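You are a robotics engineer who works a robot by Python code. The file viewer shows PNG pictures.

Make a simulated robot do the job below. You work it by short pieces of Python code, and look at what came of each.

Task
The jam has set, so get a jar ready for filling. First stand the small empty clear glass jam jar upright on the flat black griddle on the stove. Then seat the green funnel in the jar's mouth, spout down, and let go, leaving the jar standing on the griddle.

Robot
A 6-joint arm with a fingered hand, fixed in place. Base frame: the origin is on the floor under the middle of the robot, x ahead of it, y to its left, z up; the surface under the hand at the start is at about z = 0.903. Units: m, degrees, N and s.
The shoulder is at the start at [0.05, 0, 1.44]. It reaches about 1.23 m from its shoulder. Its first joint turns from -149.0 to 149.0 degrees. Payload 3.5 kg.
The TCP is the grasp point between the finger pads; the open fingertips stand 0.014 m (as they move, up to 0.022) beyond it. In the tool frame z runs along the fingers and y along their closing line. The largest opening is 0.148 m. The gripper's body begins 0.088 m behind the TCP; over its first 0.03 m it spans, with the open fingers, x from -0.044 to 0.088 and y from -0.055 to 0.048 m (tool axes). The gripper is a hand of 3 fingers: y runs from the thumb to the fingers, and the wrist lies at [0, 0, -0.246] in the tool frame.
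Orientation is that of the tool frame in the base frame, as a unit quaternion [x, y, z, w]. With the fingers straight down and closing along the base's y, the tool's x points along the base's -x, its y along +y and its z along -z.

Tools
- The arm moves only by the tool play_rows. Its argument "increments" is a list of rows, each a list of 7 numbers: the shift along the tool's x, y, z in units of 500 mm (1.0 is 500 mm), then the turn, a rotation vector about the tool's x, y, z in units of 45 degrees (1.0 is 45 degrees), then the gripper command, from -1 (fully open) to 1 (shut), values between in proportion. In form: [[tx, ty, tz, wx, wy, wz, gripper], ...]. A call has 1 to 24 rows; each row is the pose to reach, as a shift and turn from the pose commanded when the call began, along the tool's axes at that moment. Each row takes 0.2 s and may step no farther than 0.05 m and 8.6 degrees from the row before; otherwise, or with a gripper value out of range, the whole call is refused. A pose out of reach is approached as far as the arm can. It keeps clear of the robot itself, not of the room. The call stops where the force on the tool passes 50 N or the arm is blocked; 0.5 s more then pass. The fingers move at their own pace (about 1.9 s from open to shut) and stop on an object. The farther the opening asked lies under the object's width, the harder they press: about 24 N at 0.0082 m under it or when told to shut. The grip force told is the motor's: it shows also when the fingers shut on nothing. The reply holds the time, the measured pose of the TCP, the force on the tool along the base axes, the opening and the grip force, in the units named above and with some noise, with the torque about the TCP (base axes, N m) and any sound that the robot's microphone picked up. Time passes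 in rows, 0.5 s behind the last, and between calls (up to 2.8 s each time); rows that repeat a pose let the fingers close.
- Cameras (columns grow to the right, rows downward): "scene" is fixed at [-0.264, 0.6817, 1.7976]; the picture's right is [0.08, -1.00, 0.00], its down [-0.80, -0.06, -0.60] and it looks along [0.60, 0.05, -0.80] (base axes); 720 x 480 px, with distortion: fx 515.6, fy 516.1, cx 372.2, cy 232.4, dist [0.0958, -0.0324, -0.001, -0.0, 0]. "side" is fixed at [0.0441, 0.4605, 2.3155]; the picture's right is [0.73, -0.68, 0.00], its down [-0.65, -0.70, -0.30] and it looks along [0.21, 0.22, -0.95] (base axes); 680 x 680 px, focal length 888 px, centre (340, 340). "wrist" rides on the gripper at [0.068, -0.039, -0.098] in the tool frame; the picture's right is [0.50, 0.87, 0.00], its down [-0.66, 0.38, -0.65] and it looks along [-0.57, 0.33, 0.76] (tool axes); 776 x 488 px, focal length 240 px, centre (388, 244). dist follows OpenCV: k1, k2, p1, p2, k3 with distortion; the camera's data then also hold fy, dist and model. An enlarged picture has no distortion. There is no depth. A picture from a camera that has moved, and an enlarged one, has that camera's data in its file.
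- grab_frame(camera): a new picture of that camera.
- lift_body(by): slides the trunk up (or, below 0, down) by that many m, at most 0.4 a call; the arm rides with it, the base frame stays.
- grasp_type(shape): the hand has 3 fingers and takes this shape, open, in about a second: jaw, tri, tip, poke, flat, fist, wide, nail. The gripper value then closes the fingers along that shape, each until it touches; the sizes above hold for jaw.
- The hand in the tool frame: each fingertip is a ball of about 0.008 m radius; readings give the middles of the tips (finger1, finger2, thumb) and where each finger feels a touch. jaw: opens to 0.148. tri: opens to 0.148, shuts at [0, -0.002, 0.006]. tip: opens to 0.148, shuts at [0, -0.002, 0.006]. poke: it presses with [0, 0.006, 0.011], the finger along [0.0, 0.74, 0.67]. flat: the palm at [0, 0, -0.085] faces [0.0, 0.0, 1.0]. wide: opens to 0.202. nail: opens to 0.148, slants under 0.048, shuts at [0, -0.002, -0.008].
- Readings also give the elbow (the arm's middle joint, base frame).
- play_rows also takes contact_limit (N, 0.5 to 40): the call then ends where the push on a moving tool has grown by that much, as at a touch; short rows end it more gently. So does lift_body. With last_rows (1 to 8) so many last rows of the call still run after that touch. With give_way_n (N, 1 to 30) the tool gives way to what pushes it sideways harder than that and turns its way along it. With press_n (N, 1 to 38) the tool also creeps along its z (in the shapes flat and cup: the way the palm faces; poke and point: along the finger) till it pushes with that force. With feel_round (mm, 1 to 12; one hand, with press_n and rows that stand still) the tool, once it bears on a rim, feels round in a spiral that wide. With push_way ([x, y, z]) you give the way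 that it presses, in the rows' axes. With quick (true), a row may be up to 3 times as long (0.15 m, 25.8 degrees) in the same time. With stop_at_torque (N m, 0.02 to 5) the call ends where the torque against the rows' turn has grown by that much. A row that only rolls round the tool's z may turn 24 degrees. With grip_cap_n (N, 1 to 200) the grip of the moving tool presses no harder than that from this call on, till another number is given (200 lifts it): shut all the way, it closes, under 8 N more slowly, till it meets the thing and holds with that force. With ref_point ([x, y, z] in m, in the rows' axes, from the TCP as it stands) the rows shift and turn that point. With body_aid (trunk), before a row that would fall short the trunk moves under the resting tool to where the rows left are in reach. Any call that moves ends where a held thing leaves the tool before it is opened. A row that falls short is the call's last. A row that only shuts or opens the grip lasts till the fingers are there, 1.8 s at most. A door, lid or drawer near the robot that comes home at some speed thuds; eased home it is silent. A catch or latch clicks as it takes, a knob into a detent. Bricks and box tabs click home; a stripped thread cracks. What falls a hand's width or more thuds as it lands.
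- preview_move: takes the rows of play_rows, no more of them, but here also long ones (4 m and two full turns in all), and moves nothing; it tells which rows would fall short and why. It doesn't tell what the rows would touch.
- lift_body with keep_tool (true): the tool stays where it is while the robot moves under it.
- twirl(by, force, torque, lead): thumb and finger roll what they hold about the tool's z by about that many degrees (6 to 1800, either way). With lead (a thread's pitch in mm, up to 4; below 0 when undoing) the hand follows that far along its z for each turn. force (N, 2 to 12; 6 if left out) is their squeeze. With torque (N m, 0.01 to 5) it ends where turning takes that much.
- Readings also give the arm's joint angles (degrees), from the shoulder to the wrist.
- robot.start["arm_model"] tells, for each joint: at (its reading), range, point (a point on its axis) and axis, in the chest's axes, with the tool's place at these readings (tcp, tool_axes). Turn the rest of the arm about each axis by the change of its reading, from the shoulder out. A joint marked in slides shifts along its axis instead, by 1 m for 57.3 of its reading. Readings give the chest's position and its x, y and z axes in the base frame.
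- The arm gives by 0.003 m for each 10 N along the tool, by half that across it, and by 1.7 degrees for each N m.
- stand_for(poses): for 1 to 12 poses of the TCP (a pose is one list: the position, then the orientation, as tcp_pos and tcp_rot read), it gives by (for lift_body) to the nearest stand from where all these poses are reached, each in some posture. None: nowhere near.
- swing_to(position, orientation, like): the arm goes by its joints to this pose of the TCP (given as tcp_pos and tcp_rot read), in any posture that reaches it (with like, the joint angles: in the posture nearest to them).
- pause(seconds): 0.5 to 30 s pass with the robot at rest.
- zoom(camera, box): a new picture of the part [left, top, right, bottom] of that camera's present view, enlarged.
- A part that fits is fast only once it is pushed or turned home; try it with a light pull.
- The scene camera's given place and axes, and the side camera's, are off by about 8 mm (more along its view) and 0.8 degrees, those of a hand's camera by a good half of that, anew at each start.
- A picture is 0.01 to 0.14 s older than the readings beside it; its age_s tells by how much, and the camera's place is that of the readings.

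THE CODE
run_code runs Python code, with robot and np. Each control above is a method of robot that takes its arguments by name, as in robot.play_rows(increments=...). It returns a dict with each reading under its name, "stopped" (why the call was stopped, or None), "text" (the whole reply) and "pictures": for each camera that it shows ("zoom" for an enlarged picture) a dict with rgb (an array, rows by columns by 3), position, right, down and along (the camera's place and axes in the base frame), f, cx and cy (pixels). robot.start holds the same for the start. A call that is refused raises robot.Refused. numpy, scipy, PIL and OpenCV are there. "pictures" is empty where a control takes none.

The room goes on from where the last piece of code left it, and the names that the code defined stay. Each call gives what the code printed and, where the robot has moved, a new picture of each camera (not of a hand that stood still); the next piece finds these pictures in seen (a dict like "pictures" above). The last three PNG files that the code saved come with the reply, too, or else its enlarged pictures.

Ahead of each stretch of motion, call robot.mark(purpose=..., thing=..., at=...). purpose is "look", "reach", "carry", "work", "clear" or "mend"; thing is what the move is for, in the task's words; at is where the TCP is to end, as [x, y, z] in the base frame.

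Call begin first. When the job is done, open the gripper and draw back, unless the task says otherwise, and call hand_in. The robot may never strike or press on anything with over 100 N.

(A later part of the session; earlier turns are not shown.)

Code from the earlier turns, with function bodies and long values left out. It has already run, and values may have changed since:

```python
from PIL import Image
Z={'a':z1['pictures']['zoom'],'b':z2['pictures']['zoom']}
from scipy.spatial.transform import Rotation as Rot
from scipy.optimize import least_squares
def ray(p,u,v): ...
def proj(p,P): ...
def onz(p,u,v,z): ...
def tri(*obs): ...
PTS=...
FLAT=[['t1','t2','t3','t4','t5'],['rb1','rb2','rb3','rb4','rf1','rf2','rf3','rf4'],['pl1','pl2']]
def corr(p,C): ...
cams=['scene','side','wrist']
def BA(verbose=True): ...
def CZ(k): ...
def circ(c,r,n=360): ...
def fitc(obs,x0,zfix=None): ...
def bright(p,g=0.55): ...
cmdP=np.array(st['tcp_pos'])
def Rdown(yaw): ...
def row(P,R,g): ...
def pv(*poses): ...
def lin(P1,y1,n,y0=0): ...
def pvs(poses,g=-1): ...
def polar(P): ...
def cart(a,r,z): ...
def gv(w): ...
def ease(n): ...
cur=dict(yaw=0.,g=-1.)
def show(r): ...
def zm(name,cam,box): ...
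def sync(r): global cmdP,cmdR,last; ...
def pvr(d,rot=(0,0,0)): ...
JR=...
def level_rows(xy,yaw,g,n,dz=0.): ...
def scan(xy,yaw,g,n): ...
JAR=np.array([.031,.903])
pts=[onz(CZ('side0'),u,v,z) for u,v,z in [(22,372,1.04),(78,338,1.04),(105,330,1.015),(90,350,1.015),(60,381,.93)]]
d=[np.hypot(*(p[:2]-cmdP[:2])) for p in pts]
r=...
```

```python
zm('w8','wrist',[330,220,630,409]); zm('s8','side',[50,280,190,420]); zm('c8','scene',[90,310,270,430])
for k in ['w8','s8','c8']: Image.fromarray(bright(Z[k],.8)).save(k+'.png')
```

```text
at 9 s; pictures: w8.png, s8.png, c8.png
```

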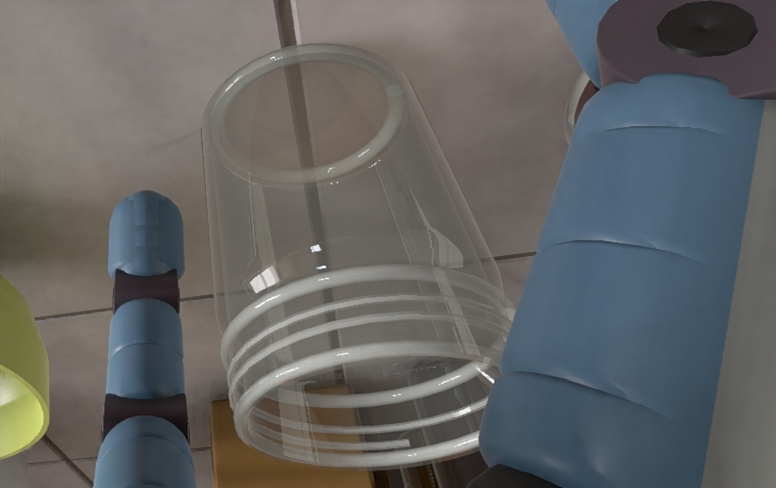

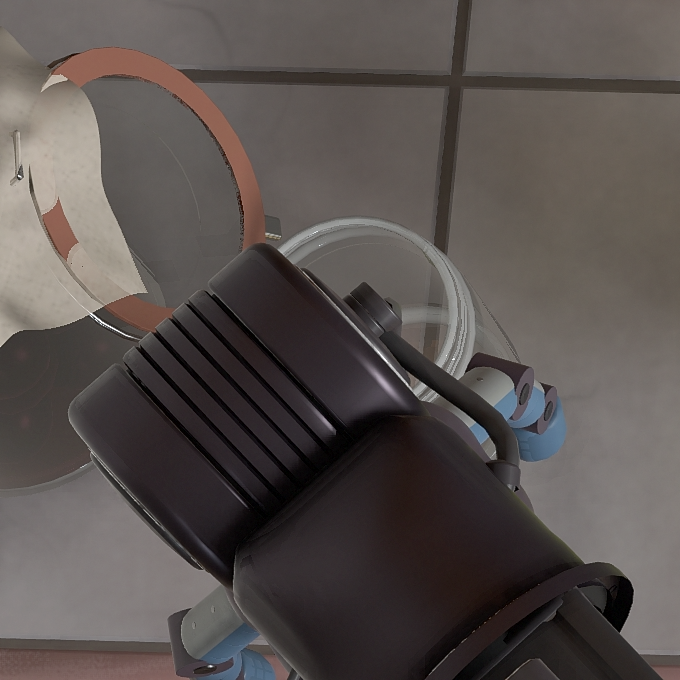

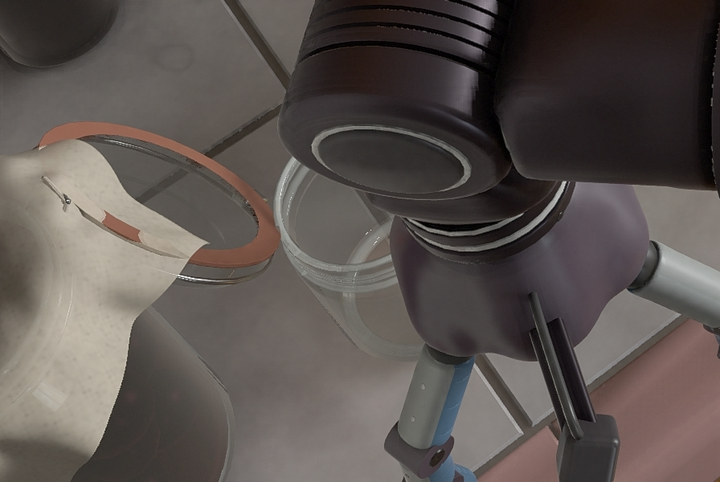

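```python
JR2={'s8':[(278,249),(365,217),(420,235),(466,310),(455,365),(320,226)],'c8':[(274,210),(292,157),(284,243)],'w8':[(235,420),(370,465),(280,455),(470,452),(380,346),(280,372)]}
print('jar',fitc([(CZ(k),v) for k,v in JR2.items()],[.08,.97,1.0,.035]))
for k,v in JR2.items(): print(k,fitc([(CZ(k),v)],[.08,.97,1.0,.035],1.006))
print('bottom',fitc([(CZ('w8'),[(202,135),(300,44),(240,66),(380,55),(408,80)])],[.08,.97,.91,.035],.911))
zm('s9','side',[40,275,130,365])
# lid as a circle in space
LID={'s8':[(110,47),(180,72),(235,140),(265,230),(55,68),(150,330)],'c8':[(85,122),(170,140),(240,180),(279,235),(230,267),(45,140)]}
Z['w6f']=dict(r['pictures'].get('wrist',seen['wrist'])) if False else None; del Z['w6f']
def fit3(obs,x0):
    def pts(x):
        R=Rot.from_rotvec([x[3],x[4],0]);return x[:3]+R.apply(circ([0,0,0],x[5],720))
    def res(x):
        P=pts(x);o=[]
        for p,uv in obs:
            q=proj(p,P)
            for u in uv:
                d=np.linalg.norm(q-u,axis=1);i=d.argmin();t=q[(i+1)%719]-q[i-1];t/=np.linalg.norm(t);e=u-q[i];o.append(e[0]*t[1]-e[1]*t[0])
        return np.array(o)
    s=least_squares(res,x0,x_scale=[.01,.01,.01,.1,.1,.01]);return s.x,np.abs(s.fun).max(),pts(s.x)
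x,e,LP=fit3([(CZ(k),np.array(v,float)) for k,v in LID.items()],[.057,1.06,1.015,.3,.3,.048]);print(x,e)
print(LP[::45])
```

```text
jar (array([0.0741, 0.9862, 1.0102, 0.035 ]), np.float64(2.62))
s8 (array([0.0746, 0.9866, 1.006 , 0.036 ]), np.float64(0.37))
c8 (array([0.0753, 0.9879, 1.006 , 0.0345]), np.float64(0.0))
w8 (array([0.0795, 0.9976, 1.006 , 0.0382]), np.float64(0.54))
bottom (array([0.0775, 0.9911, 0.911 , 0.0376]), np.float64(0.16))
[0.0556 1.0524 1.036  0.5519 0.8358 0.0474] 3.076564944114476
[[0.0878 1.0624 1.0027]
 [0.0892 1.0773 1.0136]
 [0.0855 1.0883 1.028 ]
 [0.0772 1.0939 1.0436]
 [0.0656 1.0931 1.058 ]
 [0.0525 1.0861 1.0691]
 [0.0399 1.074  1.0751]
 [0.0297 1.0585 1.0751]
 [0.0234 1.0422 1.0692]
 [0.0221 1.0273 1.0582]
 [0.0259 1.0163 1.0438]
 [0.0342 1.0108 1.0282]
 [0.0458 1.0117 1.0138]
 [0.0589 1.0187 1.0027]
 [0.0715 1.0309 0.9968]
 [0.0817 1.0464 0.9968]]
at 9 s; pictures: 211_zoom.png
```

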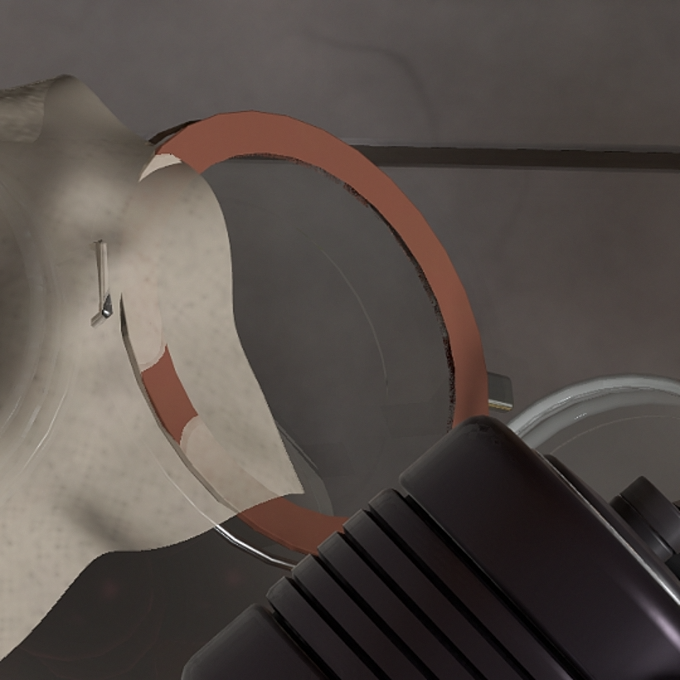

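```python
import os,glob
fs=sorted(glob.glob('*.png'));print(fs[-22:])
im=Image.open([f for f in fs if 'wrist' in f][-2]);print(im.info)
zm('w9','wrist',[380,60,776,309]); zm('w10','wrist',[150,240,400,397]); zm('w11','wrist',[520,290,776,488])
```

```text
['c4.png', 'c5.png', 'c8.png', 's4.png', 's5.png', 's8.png', 'w4.png', 'w5.png', 'w8.png']
Traceback (most recent call last):
  File "code22", line 4, in <module>
    im=Image.open([f for f in fs if 'wrist' in f][-2]);print(im.info)
                  ~~~~~~~~~~~~~~~~~~~~~~~~~~~~~~~^^^^
IndexError: list index out of range
at 9 s; pictures: none, as the robot has not moved
```

```python
print(os.getcwd(),os.listdir('.'))
zm('w9','wrist',[380,60,776,309]); zm('w10','wrist',[150,240,400,397]); zm('w11','wrist',[520,290,776,488])
```

```text
/workdir/runs/start0 ['s5.png', 'now.json', '.link', 'w8.png', '.new', 'c8.png', 's4.png', 'c4.png', '.mark', 'w4.png', 's8.png', '.shown', 'printed.txt', 'w5.png', 'pics', 'c5.png']
at 9 s; pictures: 212_zoom.png, 213_zoom.png, 214_zoom.png
```

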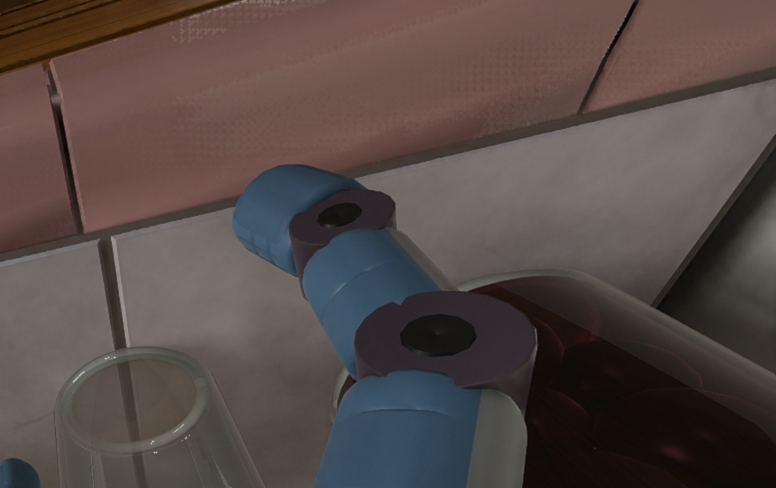

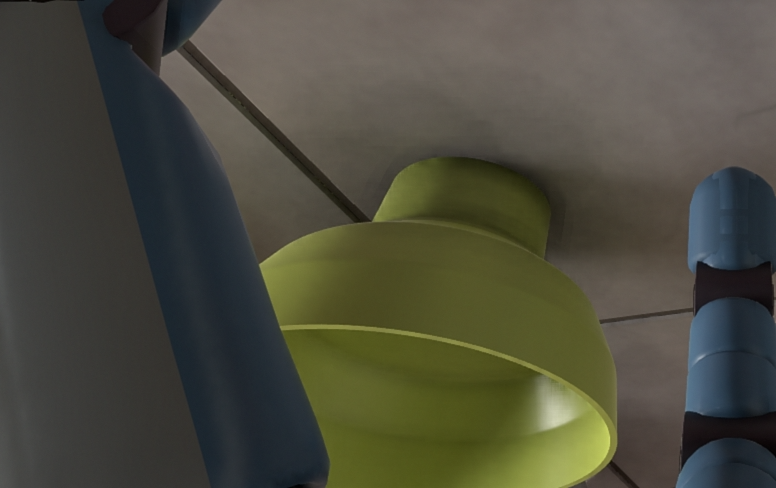

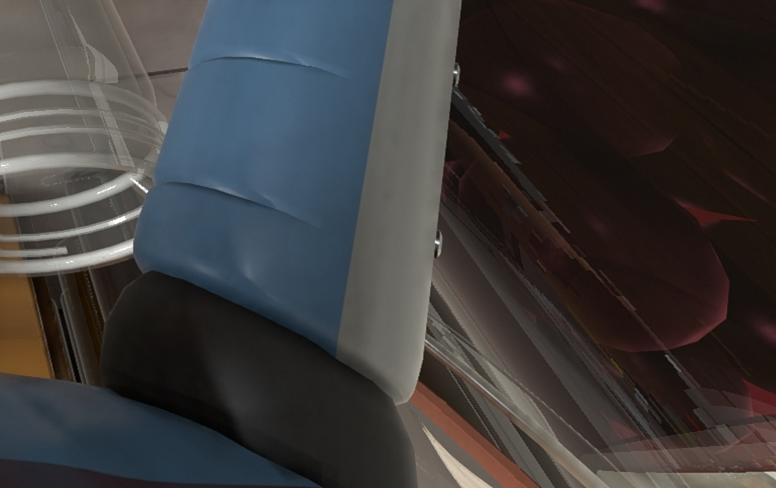

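```python
PTS['p1']=[('w9',79,232),('js',296,367),('w6',409,266)]
PTS['t7']=[('w9',106,236),('js',258,351)]
FLAT[0].append('t7')
C,X=BA(False)
for c in cams: print(c,C[c][:3],np.degrees(C[c][3:]))
print({n:X[n] for n in ['t1','t2','t7','p1','htip']})
print('old jar',fitc([(CZ(k),v) for k,v in JR.items()],[.03,.9,1.0,.035]))
print('jar',fitc([(CZ(k),v) for k,v in JR2.items()],[.08,.97,1.0,.035]))
for k,v in JR2.items(): print(k,fitc([(CZ(k),v)],[.08,.97,1.0,.035],1.008))
print('bottom',fitc([(CZ('w8'),[(202,135),(300,44),(240,66),(380,55),(408,80)])],[.08,.97,.91,.035],X['t1'][2]+.004))
LID.update({'wrist1':[(600,140),(610,113),(640,94),(670,88),(620,171),(660,181),(695,175)],'w5':[(567,480),(580,435),(620,385),(700,337),(770,323)],'b':[(0,229),(60,247),(111,300),(80,321)],'a':[(0,133),(45,230),(0,292)]})
for x0 in ([.057,1.06,1.015,.3,.3,.048],[.05,1.05,1.06,.5,.5,.048],[.05,1.05,1.06,-.3,-.3,.048]):
    x,e,LP=fit3([(CZ(k),np.array(v,float)) for k,v in LID.items()],x0);print(x,e)
x,e,LP=fit3([(CZ(k),np.array(v,float)) for k,v in LID.items()],[.05,1.05,1.06,.5,.5,.048])
J=np.array([.076,.988])
for p in LP[::30]: print(p,round(np.degrees(np.arctan2(*(p[:2]-J)[::-1]))),np.hypot(*(p[:2]-J)).round(3),proj(CZ('w11'),p).round())
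```

```text
scene [ 0.0087 -0.0079  0.0062] [ 0.1917  0.9543 -0.2906]
side [ 0.0037 -0.0007  0.003 ] [ 0.0602 -0.3017  0.2649]
wrist [-0.      0.0005  0.006 ] [ 0.5503 -0.206  -0.3421]
{'t1': array([0.1587, 1.0705, 0.9087]), 't2': array([0.1603, 0.7845, 0.9086]), 't7': array([0.0152, 0.9279, 0.9086]), 'p1': array([0.0192, 0.9192, 0.9077]), 'htip': array([0.2665, 0.8046, 0.9664])}
old jar (array([0.0312, 0.9015, 1.0082, 0.0342]), np.float64(1.47))
jar (array([0.0735, 0.9863, 1.0107, 0.035 ]), np.float64(2.19))
s8 (array([0.0737, 0.9861, 1.008 , 0.036 ]), np.float64(0.37))
c8 (array([0.074 , 0.9876, 1.008 , 0.0344]), np.float64(0.0))
w8 (array([0.0766, 0.9939, 1.008 , 0.0369]), np.float64(0.64))
bottom (array([0.0767, 0.9902, 0.9127, 0.0373]), np.float64(0.18))
[0.0548 1.0518 1.0368 0.5617 0.8564 0.0478] 3.22958472684732
[0.0548 1.0518 1.0368 0.5617 0.8564 0.0478] 3.2295848378751755
[0.0548 1.0518 1.0368 0.5617 0.8564 0.0478] 3.229585247302447
[0.0866 1.0623 1.0027] 82 0.075 [[185. 261.]]
[0.0883 1.0726 1.0096] 82 0.085 [[214. 294.]]
[0.0876 1.0814 1.0185] 83 0.094 [[250. 333.]]
[0.0847 1.0882 1.0286] 85 0.101 [[294. 378.]]
[0.0798 1.0925 1.0392] 88 0.105 [[345. 427.]]
[0.0732 1.0941 1.0497] 92 0.106 [[403. 480.]]
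[0.0653 1.0927 1.0593] 96 0.105 [[467. 535.]]
[0.0567 1.0886 1.0674] 101 0.102 [[534. 590.]]
[0.048  1.0819 1.0734] 107 0.098 [[601. 639.]]
[0.0397 1.0732 1.0769] 113 0.093 [[658. 676.]]
[0.0325 1.063  1.0776] 120 0.087 [[696. 690.]]
[0.0268 1.0521 1.0756] 128 0.081 [[703. 675.]]
[0.023  1.0411 1.0709] 135 0.075 [[672. 627.]]
[0.0214 1.0309 1.0639] 142 0.069 [[607. 553.]]
[0.0221 1.0221 1.0551] 148 0.064 [[520. 466.]]
[0.025  1.0153 1.0449] 152 0.058 [[426. 381.]]
[0.03   1.011  1.0343] 153 0.051 [[340. 309.]]
[0.0366 1.0095 1.0238] 151 0.045 [[269. 255.]]
[0.0445 1.0109 1.0142] 144 0.039 [[216. 219.]]
[0.0531 1.0151 1.0062] 130 0.035 [[180. 199.]]
[0.0618 1.0218 1.0002] 113 0.037 [[159. 193.]]
[0.0701 1.0306 0.9968] 98 0.043 [[150. 198.]]
[0.0773 1.0408 0.9961] 89 0.053 [[153. 212.]]
[0.083  1.0517 0.9981] 84 0.064 [[165. 234.]]
at 9 s; pictures: none, as the robot has not moved
```

```python
tab,e=tri((CZ('s9'),512,394),(CZ('a'),55,223),(CZ('wrist1'),592,137),(CZ('w5'),535,481));print(tab,e)
JAR=np.array([.075,.9875])
print('tab',np.degrees(np.arctan2(*(tab[:2]-JAR)[::-1])),np.hypot(*(tab[:2]-JAR)))
def go(xy,yaw,g,n,**kw):
    ok=scan(xy,yaw,g,n);print('ok dz',ok)
    assert ok
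    r=robot.play_rows(increments=level_rows(xy,yaw,g,n,float(np.median(ok))),**kw)
    print(r['text']);cur['yaw']=yaw;cur['g']=g;sync(r);return r
def lift(z,**kw):
    r=robot.lift_body(by=float(z-cmdP[2]),**kw);print(r['text']);sync(r);return r
robot.mark(purpose='mend',thing='small empty clear glass jam jar',at=[float(cmdP[0]),float(cmdP[1]),1.05])
lift(1.05)
zm('w12','wrist',[330,170,630,359])
```

```text
[0.0776 1.036  0.9865] [0.0005, 0.0005, 0.0003, 0.0009]
tab 86.97215670549647 0.04861375070035423
t: 10.4
tcp_pos: [0.0306, 0.9019, 1.0502]
tcp_rot: [0.0, 1.0, 0.0, 0.0]
ft_force: [0.1, -0.3, 0.3]
ft_torque: [-0.02, 0.0, -0.01]
grip_width: 0.1196
grip_force: 0.1
shape: jaw
fingertips: [[0.059, 0.0339, 0.0059], [-0.0582, 0.0328, 0.0055], [0.0001, -0.067, 0.0059]]
joint angles: [-91.2, 0.0, 13.3, 13.2, 0.0, -90.0, 1.2]
elbow: [0.0328, 0.8018, 1.2954]
trunk travel left (down, up): [-0.81, 0.16]
chest position: [0.001, 0.0002, 1.2951]
chest axes: [[1.0, 0.0, 0.0001], [0.0, 1.0, -0.0004], [-0.0001, 0.0004, 1.0]]
at 10 s; pictures: scene, wrist, side, 216_zoom.png
```

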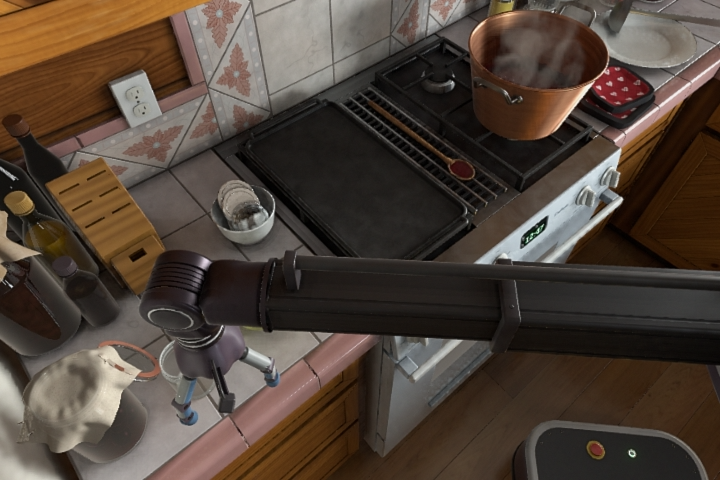

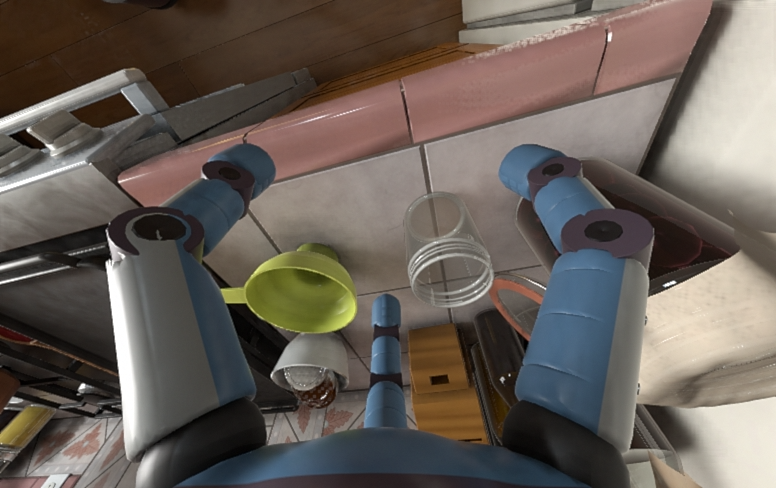

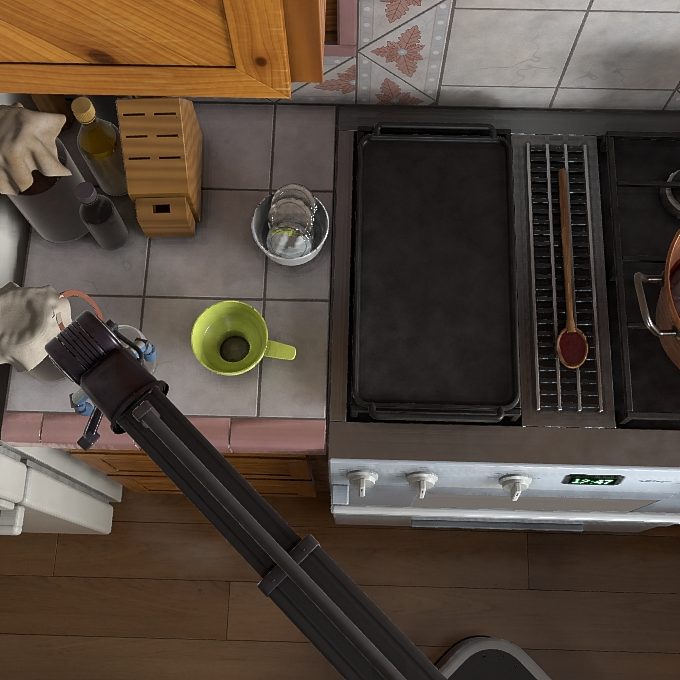

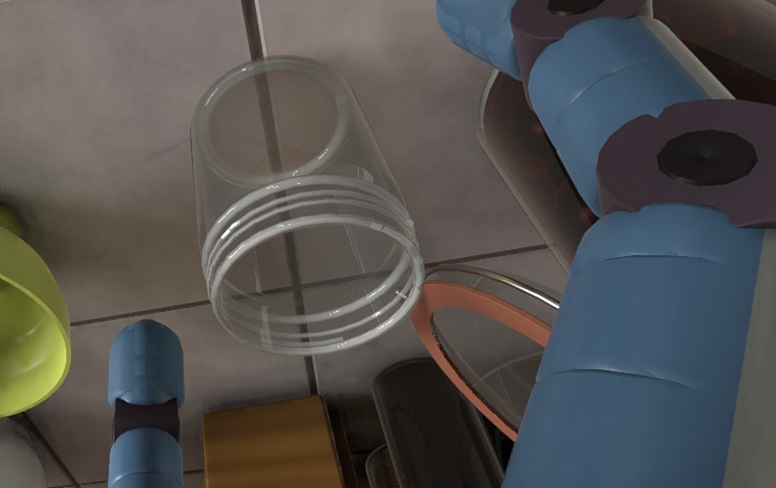

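```python
JR2['w12']=[(211,295),(300,354),(422,285),(330,214),(240,335),(380,335),(250,236),(400,238)]
print('jar',fitc([(CZ(k),v) for k,v in JR2.items()],[.08,.97,1.0,.035]))
print('wrist',fitc([(CZ(k),JR2[k]) for k in ('w8','w12')],[.08,.97,1.0,.035]))
for z in (1.006,1.008,1.010,1.012): print(fitc([(CZ('w12'),JR2['w12'])],[.08,.97,1.0,.035],z))
JAR=np.array([.0745,.9865])
robot.mark(purpose='reach',thing='small empty clear glass jam jar',at=[JAR[0],JAR[1],.98])
go(JAR,27,gv(.112),7)
zm('w13','wrist',[260,100,560,289])
```

```text
jar (array([0.0744, 0.9872, 1.0104, 0.0343]), np.float64(3.16))
wrist (array([0.0746, 0.9888, 1.01  , 0.0344]), np.float64(2.31))
(array([0.0782, 0.9925, 1.006 , 0.0348]), np.float64(1.55))
(array([0.0765, 0.9907, 1.008 , 0.0343]), np.float64(1.53))
(array([0.0749, 0.9888, 1.01  , 0.0338]), np.float64(1.51))
(array([0.0733, 0.9869, 1.012 , 0.0333]), np.float64(1.48))
ok dz [-0.0025, -0.002, -0.0015, -0.001, -0.0005, 0.0, 0.0005, 0.001]
t: 12.3
tcp_pos: [0.0742, 0.984, 1.0497]
tcp_rot: [-0.234, 0.972, 0.001, 0.0]
ft_force: [0.0, 0.6, 0.4]
ft_torque: [0.01, 0.0, -0.04]
grip_width: 0.1132
grip_force: 0.0
shape: jaw
fingertips: [[0.0554, 0.0324, 0.006], [-0.0547, 0.0318, 0.0061], [0.0001, -0.0638, 0.0059]]
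joint angles: [-88.6, 0.0, 15.7, 15.5, 0.1, -89.9, -28.4]
elbow: [0.0735, 0.886, 1.2934]
joints allow a turn about the tool's z of: [0.0, 0.0]
trunk travel left (down, up): [-0.81, 0.16]
chest position: [0.001, 0.0, 1.2956]
chest axes: [[1.0, 0.0, 0.0001], [0.0, 1.0, -0.0002], [-0.0001, 0.0002, 1.0]]
at 12 s; pictures: scene, wrist, side, 240_zoom.png
```

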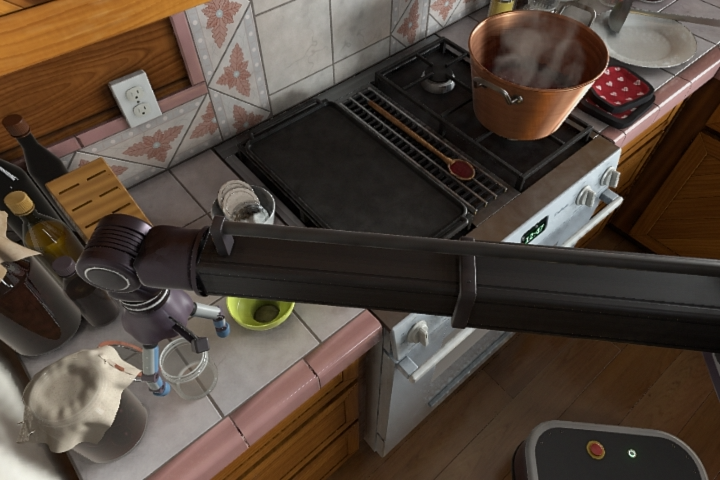

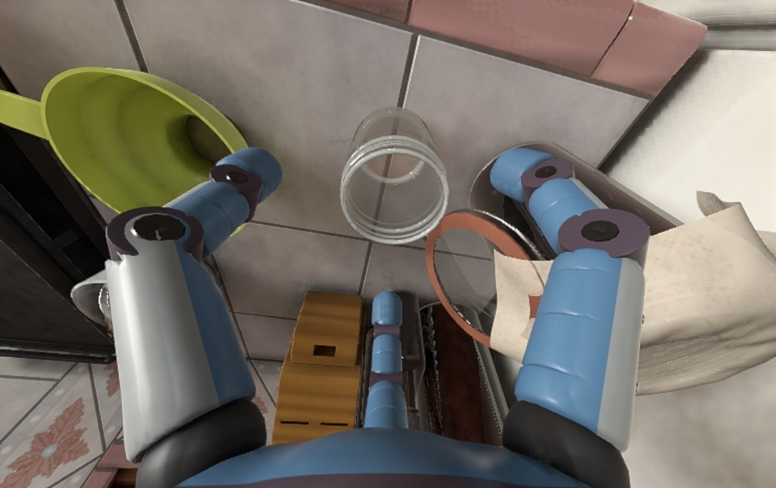

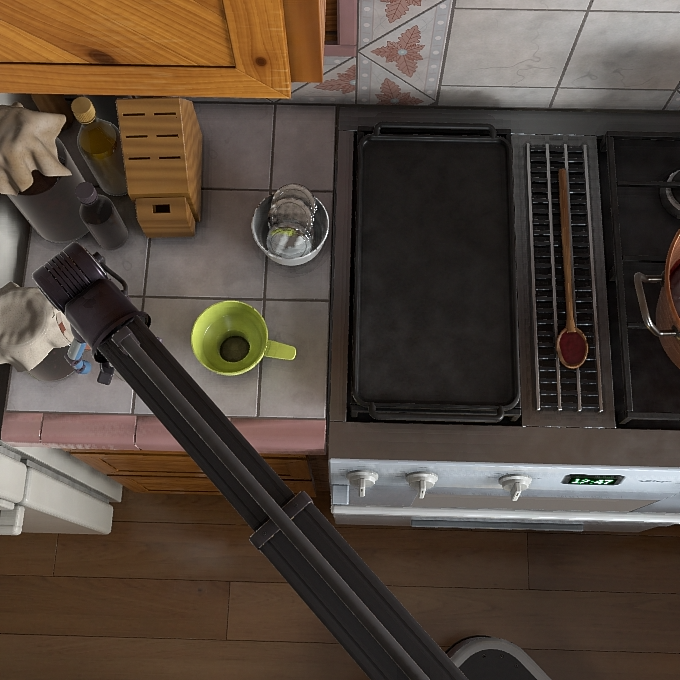

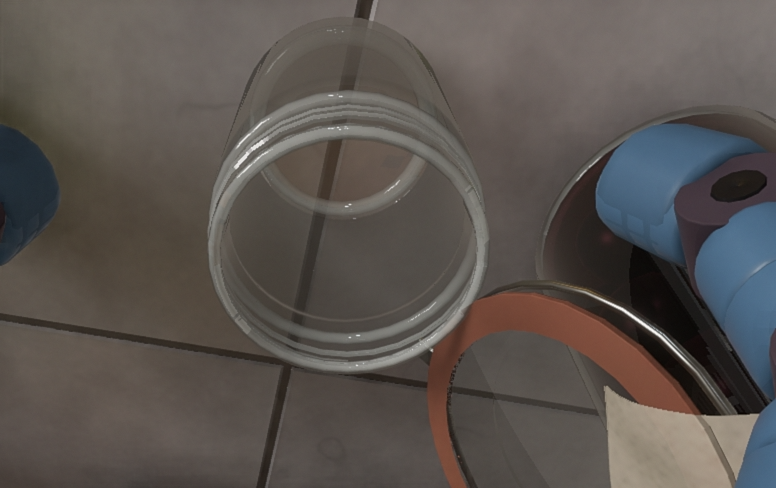

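```python
JR2['w13']=[(208,250),(345,373),(489,250),(345,125),(245,335),(445,340),(250,162),(440,160)]
print('jar',fitc([(CZ(k),v) for k,v in JR2.items()],[.08,.97,1.0,.035]))
print('w13',fitc([(CZ('w13'),JR2['w13'])],[.08,.97,1.0,.035],1.009))
print('w13 bottom',fitc([(CZ('w13'),[(345,17),(285,35),(405,37),(262,65),(430,67)])],[.08,.97,.91,.035],.9125))
LID['w13']=[(428,385),(520,292),(470,310),(600,325),(680,395),(443,480)]
LID['w12']=[(411,310),(440,280),(500,298),(440,365),(500,428)]
x,e,LP=fit3([(CZ(k),np.array(v,float)) for k,v in LID.items()],[.05,1.05,1.04,.5,.8,.048]);print(x,e)
nrm=Rot.from_rotvec([x[3],x[4],0]).apply([0,0,1])
OB=np.r_[LP,LP-.008*nrm,[tab]]
for az in (177,57,297):
    u=np.array([np.cos(np.radians(az)),np.sin(np.radians(az))]);rel=OB[:,:2]-cmdP[:2]
    rr=np.clip(rel@u,.045,.09);print(az,np.linalg.norm(rel-rr[:,None]*u,axis=1).min())
rel=LP[:,:2]-cmdP[:2];print('palm',np.hypot(*rel[LP[:,2]>1.055].T).min())
```

```text
jar (array([0.0748, 0.9884, 1.0101, 0.0343]), np.float64(4.03))
w13 (array([0.0753, 0.9916, 1.009 , 0.0348]), np.float64(0.72))
w13 bottom (array([0.0739, 0.9897, 0.9125, 0.0355]), np.float64(0.53))
[0.0552 1.0514 1.0388 0.5554 0.8474 0.0471] 14.541222100255947
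177 0.02419860215365122
57 0.02552171349139512
297 0.0820739998154956
palm 0.0630457264499714
at 12 s; pictures: none, as the robot has not moved
```

```python
lift(.979,contact_limit=6)
```

```text
t: 17.2
tcp_pos: [0.0752, 0.9855, 0.9787]
tcp_rot: [-0.235, 0.972, 0.0, -0.001]
ft_force: [-0.6, 0.6, 0.0]
ft_torque: [-0.03, 0.01, -0.02]
grip_width: 0.1132
grip_force: 0.1
shape: jaw
fingertips: [[0.0554, 0.0324, 0.006], [-0.0547, 0.0318, 0.0061], [0.0001, -0.0638, 0.0059]]
joint angles: [-88.5, 0.0, 15.7, 15.5, 0.1, -89.9, -28.6]
elbow: [0.0718, 0.8862, 1.2239]
trunk travel left (down, up): [-0.74, 0.23]
chest position: [0.0006, 0.0006, 1.2251]
chest axes: [[1.0, 0.0, 0.0001], [0.0, 1.0, -0.0002], [-0.0001, 0.0002, 1.0]]
at 17 s; pictures: scene, wrist, side
```

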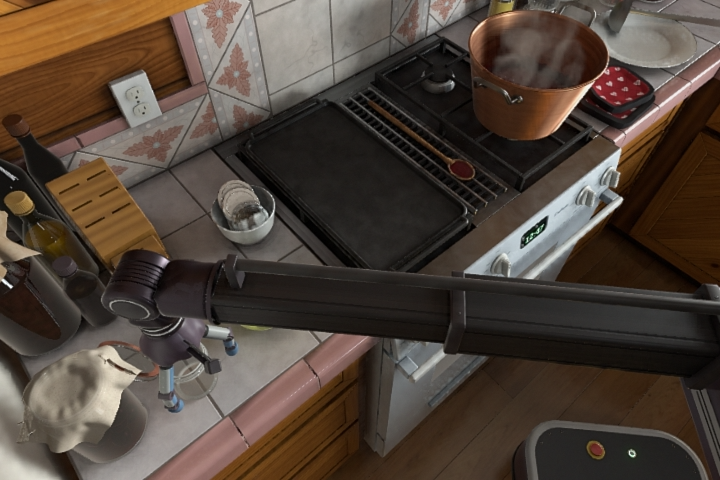

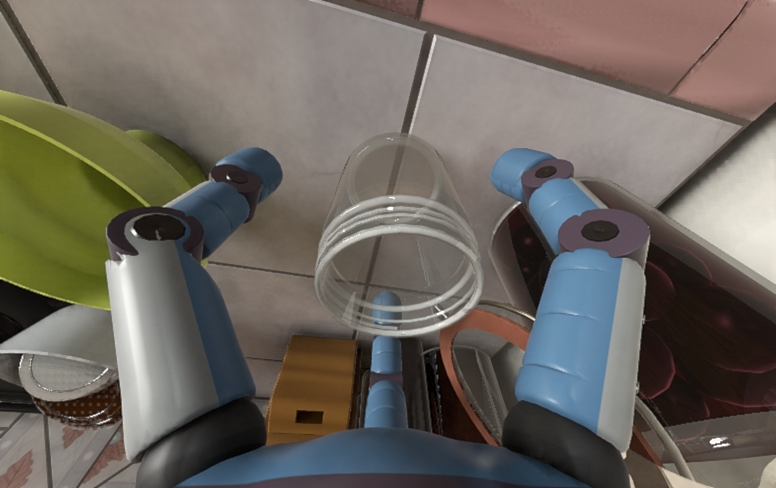

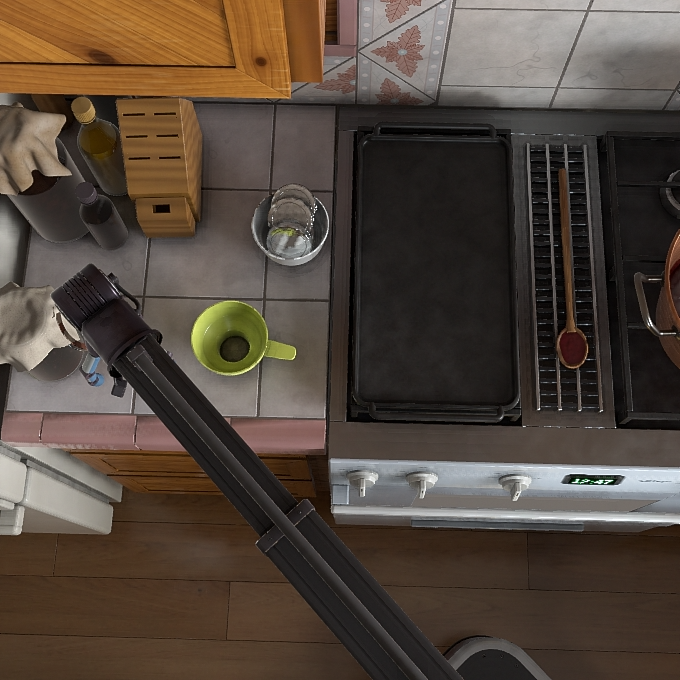

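```python
def grip(ws,**kw):
    r=robot.play_rows(increments=[[0,0,0,0,0,0,gv(w)] for w in ws],**kw);print(r['text']);cur['g']=gv(ws[-1]);sync(r);return r
grip([.09,.075,.06],grip_cap_n=15)
zm('w14','wrist',[250,110,610,336])
```

```text
t: 20.0
tcp_pos: [0.0752, 0.9858, 0.9786]
tcp_rot: [-0.235, 0.972, 0.0, -0.001]
ft_force: [0.5, -0.2, 0.3]
mean force: [0.06, 0.03, -0.06]
ft_torque: [-0.02, 0.02, 0.0]
grip_width: 0.0662
grip_force: 15.1
shape: jaw
fingertips: [[0.0368, 0.0187, 0.0053], [-0.0363, 0.0193, 0.0049], [-0.0002, -0.0389, 0.0057]]
touch: [[0.0312, 0.0182, 0.0054], [-0.0306, 0.0184, 0.0048], [-0.0012, -0.034, 0.0051]]
joint angles: [-88.5, 0.0, 15.7, 15.5, 0.1, -89.9, -28.6]
elbow: [0.0712, 0.8846, 1.2249]
joints allow a turn about the tool's z of: [200.0, -140.0]
trunk travel left (down, up): [-0.74, 0.23]
chest position: [0.0006, 0.0008, 1.2251]
chest axes: [[1.0, 0.0, 0.0001], [0.0, 1.0, -0.0004], [-0.0001, 0.0004, 1.0]]
at 20 s; pictures: scene, wrist, side, 245_zoom.png
```

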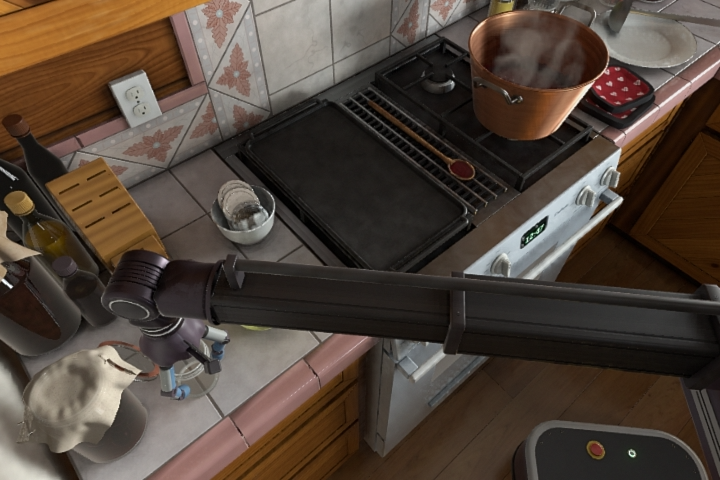

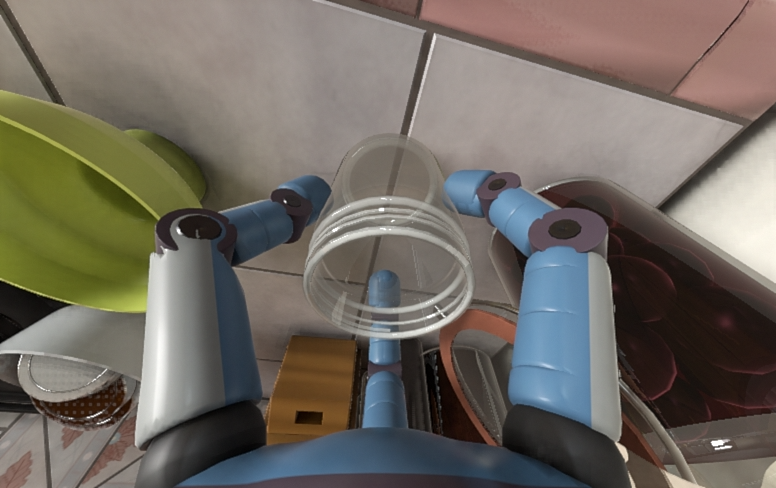

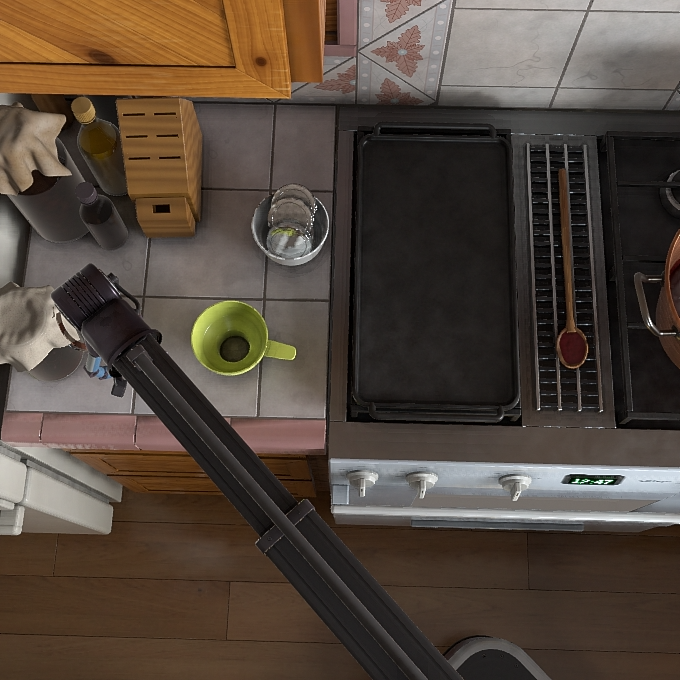

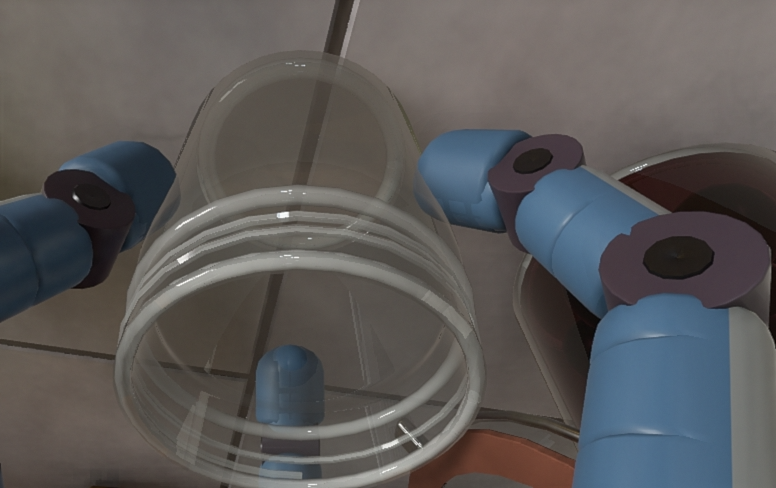

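```python
PLACE=np.array([.482,.705])
robot.mark(purpose='carry',thing='small empty clear glass jam jar',at=[PLACE[0],PLACE[1],1.02])
r=go(cmdP[:2]+[.009,-.018],27,cur['g'],4)
if not r['stopped'] and r['grip_force']>8 and np.linalg.norm(r['ft_force'][:2])<4:
    r=lift(1.09)
    zm('w15','wrist',[250,110,610,336])
```

```text
ok dz [-0.002, -0.0015, -0.001, -0.0005, 0.0, 0.0005, 0.001, 0.0015, 0.002]
t: 21.2
tcp_pos: [0.0842, 0.9653, 0.9801]
tcp_rot: [-0.235, 0.972, 0.0, -0.001]
ft_force: [0.0, 0.1, 0.2]
ft_torque: [-0.01, 0.02, -0.02]
grip_width: 0.066
grip_force: 14.8
shape: jaw
fingertips: [[0.0368, 0.0187, 0.0053], [-0.0359, 0.0203, 0.0048], [-0.0002, -0.0389, 0.0057]]
touch: [[0.031, 0.0178, 0.0058], [-0.0317, 0.0173, 0.005], [-0.0007, -0.0336, 0.0048]]
joint angles: [-88.0, 0.0, 15.2, 15.0, 0.1, -89.9, -29.2]
elbow: [0.0802, 0.867, 1.2249]
joints allow a turn about the tool's z of: [200.0, -140.0]
trunk travel left (down, up): [-0.74, 0.23]
chest position: [-0.0006, 0.0013, 1.2251]
chest axes: [[1.0, 0.0, 0.0], [0.0, 1.0, -0.0003], [0.0, 0.0003, 1.0]]
t: 22.8
tcp_pos: [0.0855, 0.9674, 1.0899]
tcp_rot: [-0.235, 0.972, 0.0, -0.001]
ft_force: [1.5, -0.2, -1.2]
ft_torque: [0.01, -0.02, 0.02]
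grip_width: 0.0659
grip_force: 15.8
shape: jaw
fingertips: [[0.0354, 0.0204, 0.0055], [-0.0359, 0.0203, 0.0048], [-0.0004, -0.0376, 0.0049]]
touch: [[0.0308, 0.0173, 0.0058], [-0.031, 0.0192, 0.005], [-0.0006, -0.0327, 0.0051]]
joint angles: [-88.0, 0.0, 15.2, 15.0, 0.1, -90.0, -29.2]
elbow: [0.082, 0.8646, 1.3354]
trunk travel left (down, up): [-0.85, 0.12]
chest position: [-0.0005, 0.0009, 1.3364]
chest axes: [[1.0, 0.0, 0.0], [0.0, 1.0, -0.0001], [0.0, 0.0001, 1.0]]
at 23 s; pictures: scene, wrist, side, 270_zoom.png
```

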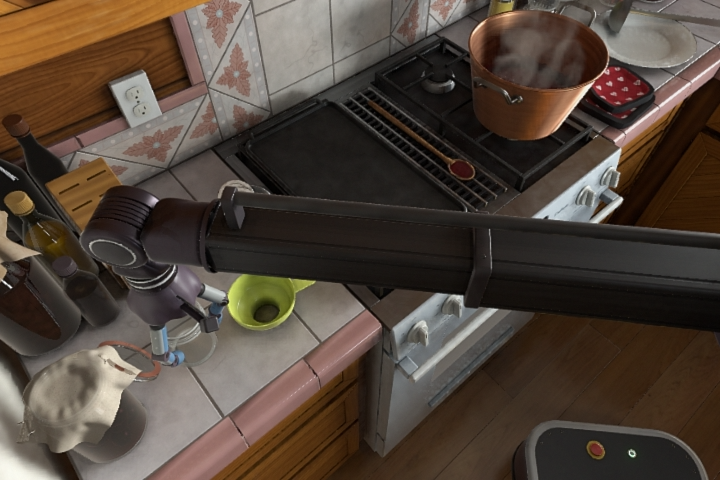

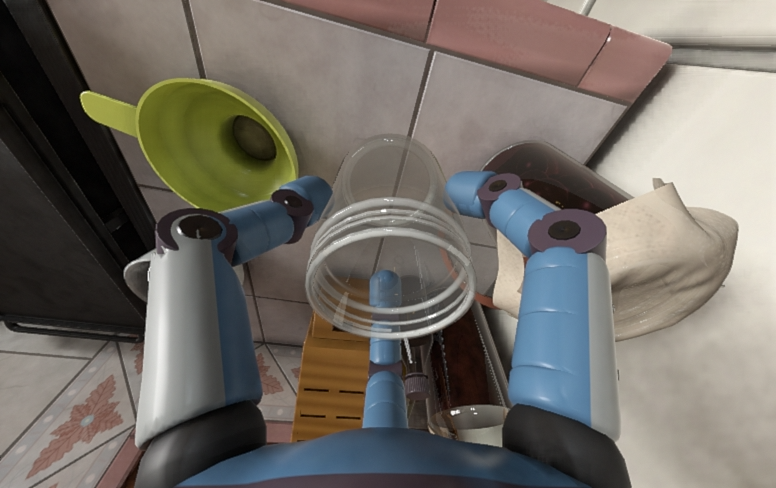

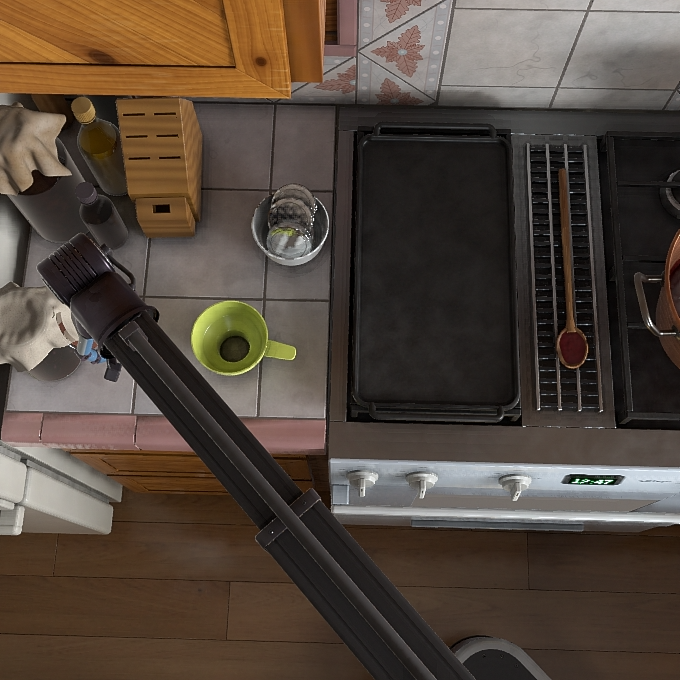

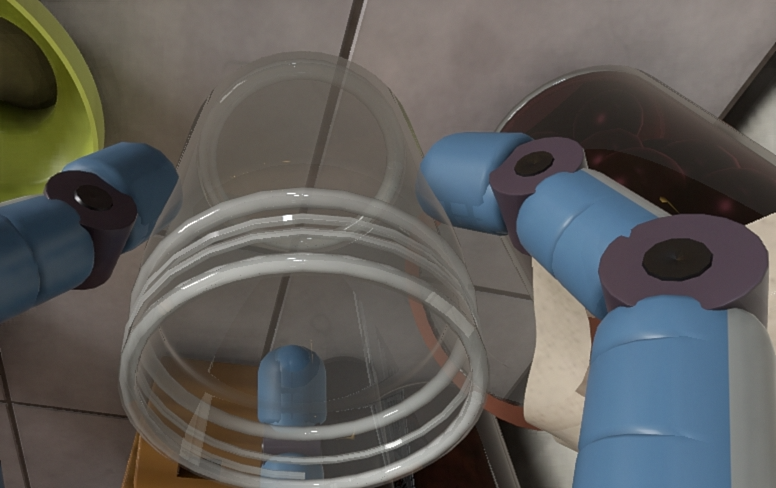

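```python
def like(xy,yaw):
    a,rad=polar([xy[0],xy[1]]); e=(rad-.4398)*57.3/2
    return [-a,0,e,e,0,-90,a-90-yaw]
def swing(xy,yaw):
    for dz in (0,.001,-.001,.002,-.002):
        try:
            r=robot.swing_to(position=[float(xy[0]),float(xy[1]),float(cmdP[2]+dz)],orientation=[float(v) for v in Rdown(yaw).as_quat()],like=[float(v) for v in like(xy,yaw)])
            print(dz,r['text']);cur['yaw']=yaw;sync(r);return r
        except robot.Refused as e: print(dz,'refused',e)
print(like(cmdP,27),like(PLACE,0))
r=swing(PLACE,0)
```

```text
[np.float64(-87.89839993555363), 0, np.float64(15.134395166100797), np.float64(15.134395166100797), 0, -90, np.float64(-29.101600064446373)] [np.float64(-58.501450851828935), 0, np.float64(11.088429443036123), np.float64(11.088429443036123), 0, -90, np.float64(-31.498549148171065)]
0 t: 25.2
tcp_pos: [0.4805, 0.7055, 1.0893]
tcp_rot: [0.0, 1.0, 0.001, -0.001]
ft_force: [-0.5, 0.6, -2.2]
ft_torque: [0.0, 0.02, -0.02]
grip_width: 0.0652
grip_force: 15.5
shape: jaw
fingertips: [[0.0354, 0.0204, 0.0055], [-0.0357, 0.0214, 0.0043], [-0.0004, -0.0376, 0.0049]]
touch: [[0.0318, 0.0194, 0.0062], [-0.0309, 0.0196, 0.0049], [-0.0013, -0.0327, 0.005]]
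joint angles: [-58.5, 0.0, 11.1, 11.0, 0.2, -89.9, -31.5]
elbow: [0.4297, 0.62, 1.3384]
trunk travel left (down, up): [-0.85, 0.12]
chest position: [-0.0005, 0.0011, 1.336]
chest axes: [[1.0, 0.0001, 0.0], [-0.0001, 1.0, -0.0003], [0.0, 0.0003, 1.0]]
at 25 s; pictures: scene, wrist, side
```

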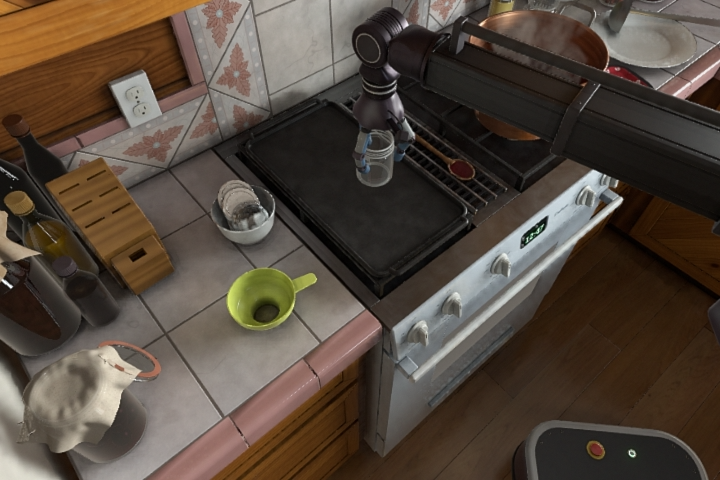

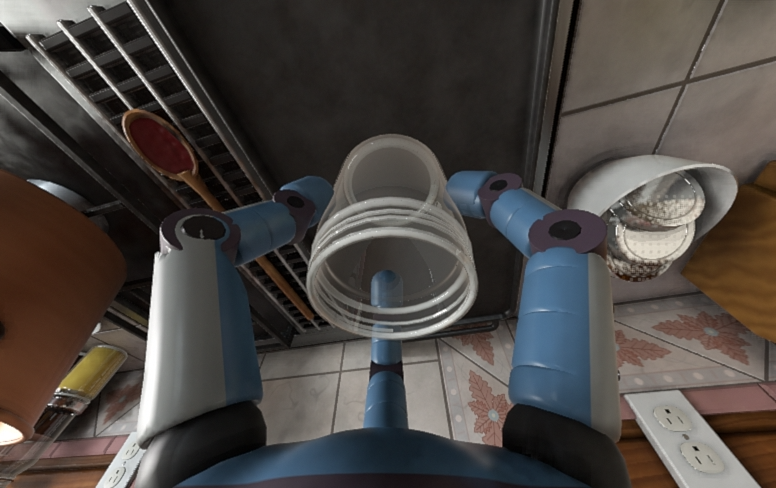

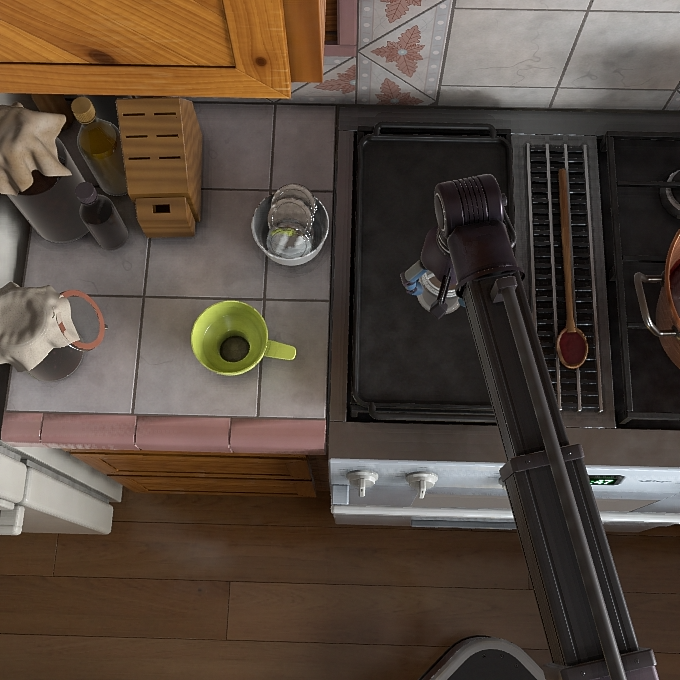

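```python
r=lift(1.003,contact_limit=3.5)
zm('c16','scene',[300,130,450,230])
```

```text
t: 30.1
tcp_pos: [0.4834, 0.7062, 1.0179]
tcp_rot: [0.0, 1.0, 0.001, 0.002]
ft_force: [0.2, 0.1, -2.1]
ft_torque: [0.03, -0.03, 0.01]
grip_width: 0.0659
grip_force: 14.6
shape: jaw
fingertips: [[0.0355, 0.0216, 0.0048], [-0.0373, 0.0204, 0.0058], [-0.0002, -0.0369, 0.005]]
touch: [[0.0293, 0.0198, 0.005], [-0.0318, 0.02, 0.0051], [-0.0014, -0.0319, 0.0043]]
joint angles: [-58.5, 0.0, 11.1, 11.0, 0.0, -89.8, -31.5]
elbow: [0.4299, 0.6198, 1.2647]
trunk travel left (down, up): [-0.779, 0.191]
chest position: [-0.0001, 0.0009, 1.2637]
chest axes: [[1.0, 0.0, -0.0001], [0.0, 1.0, -0.0004], [0.0001, 0.0004, 1.0]]
stopped: the force on the tool changed by as much as was asked; the commanded pose is now the measured one
at 30 s; pictures: scene, wrist, side, 275_zoom.png
```

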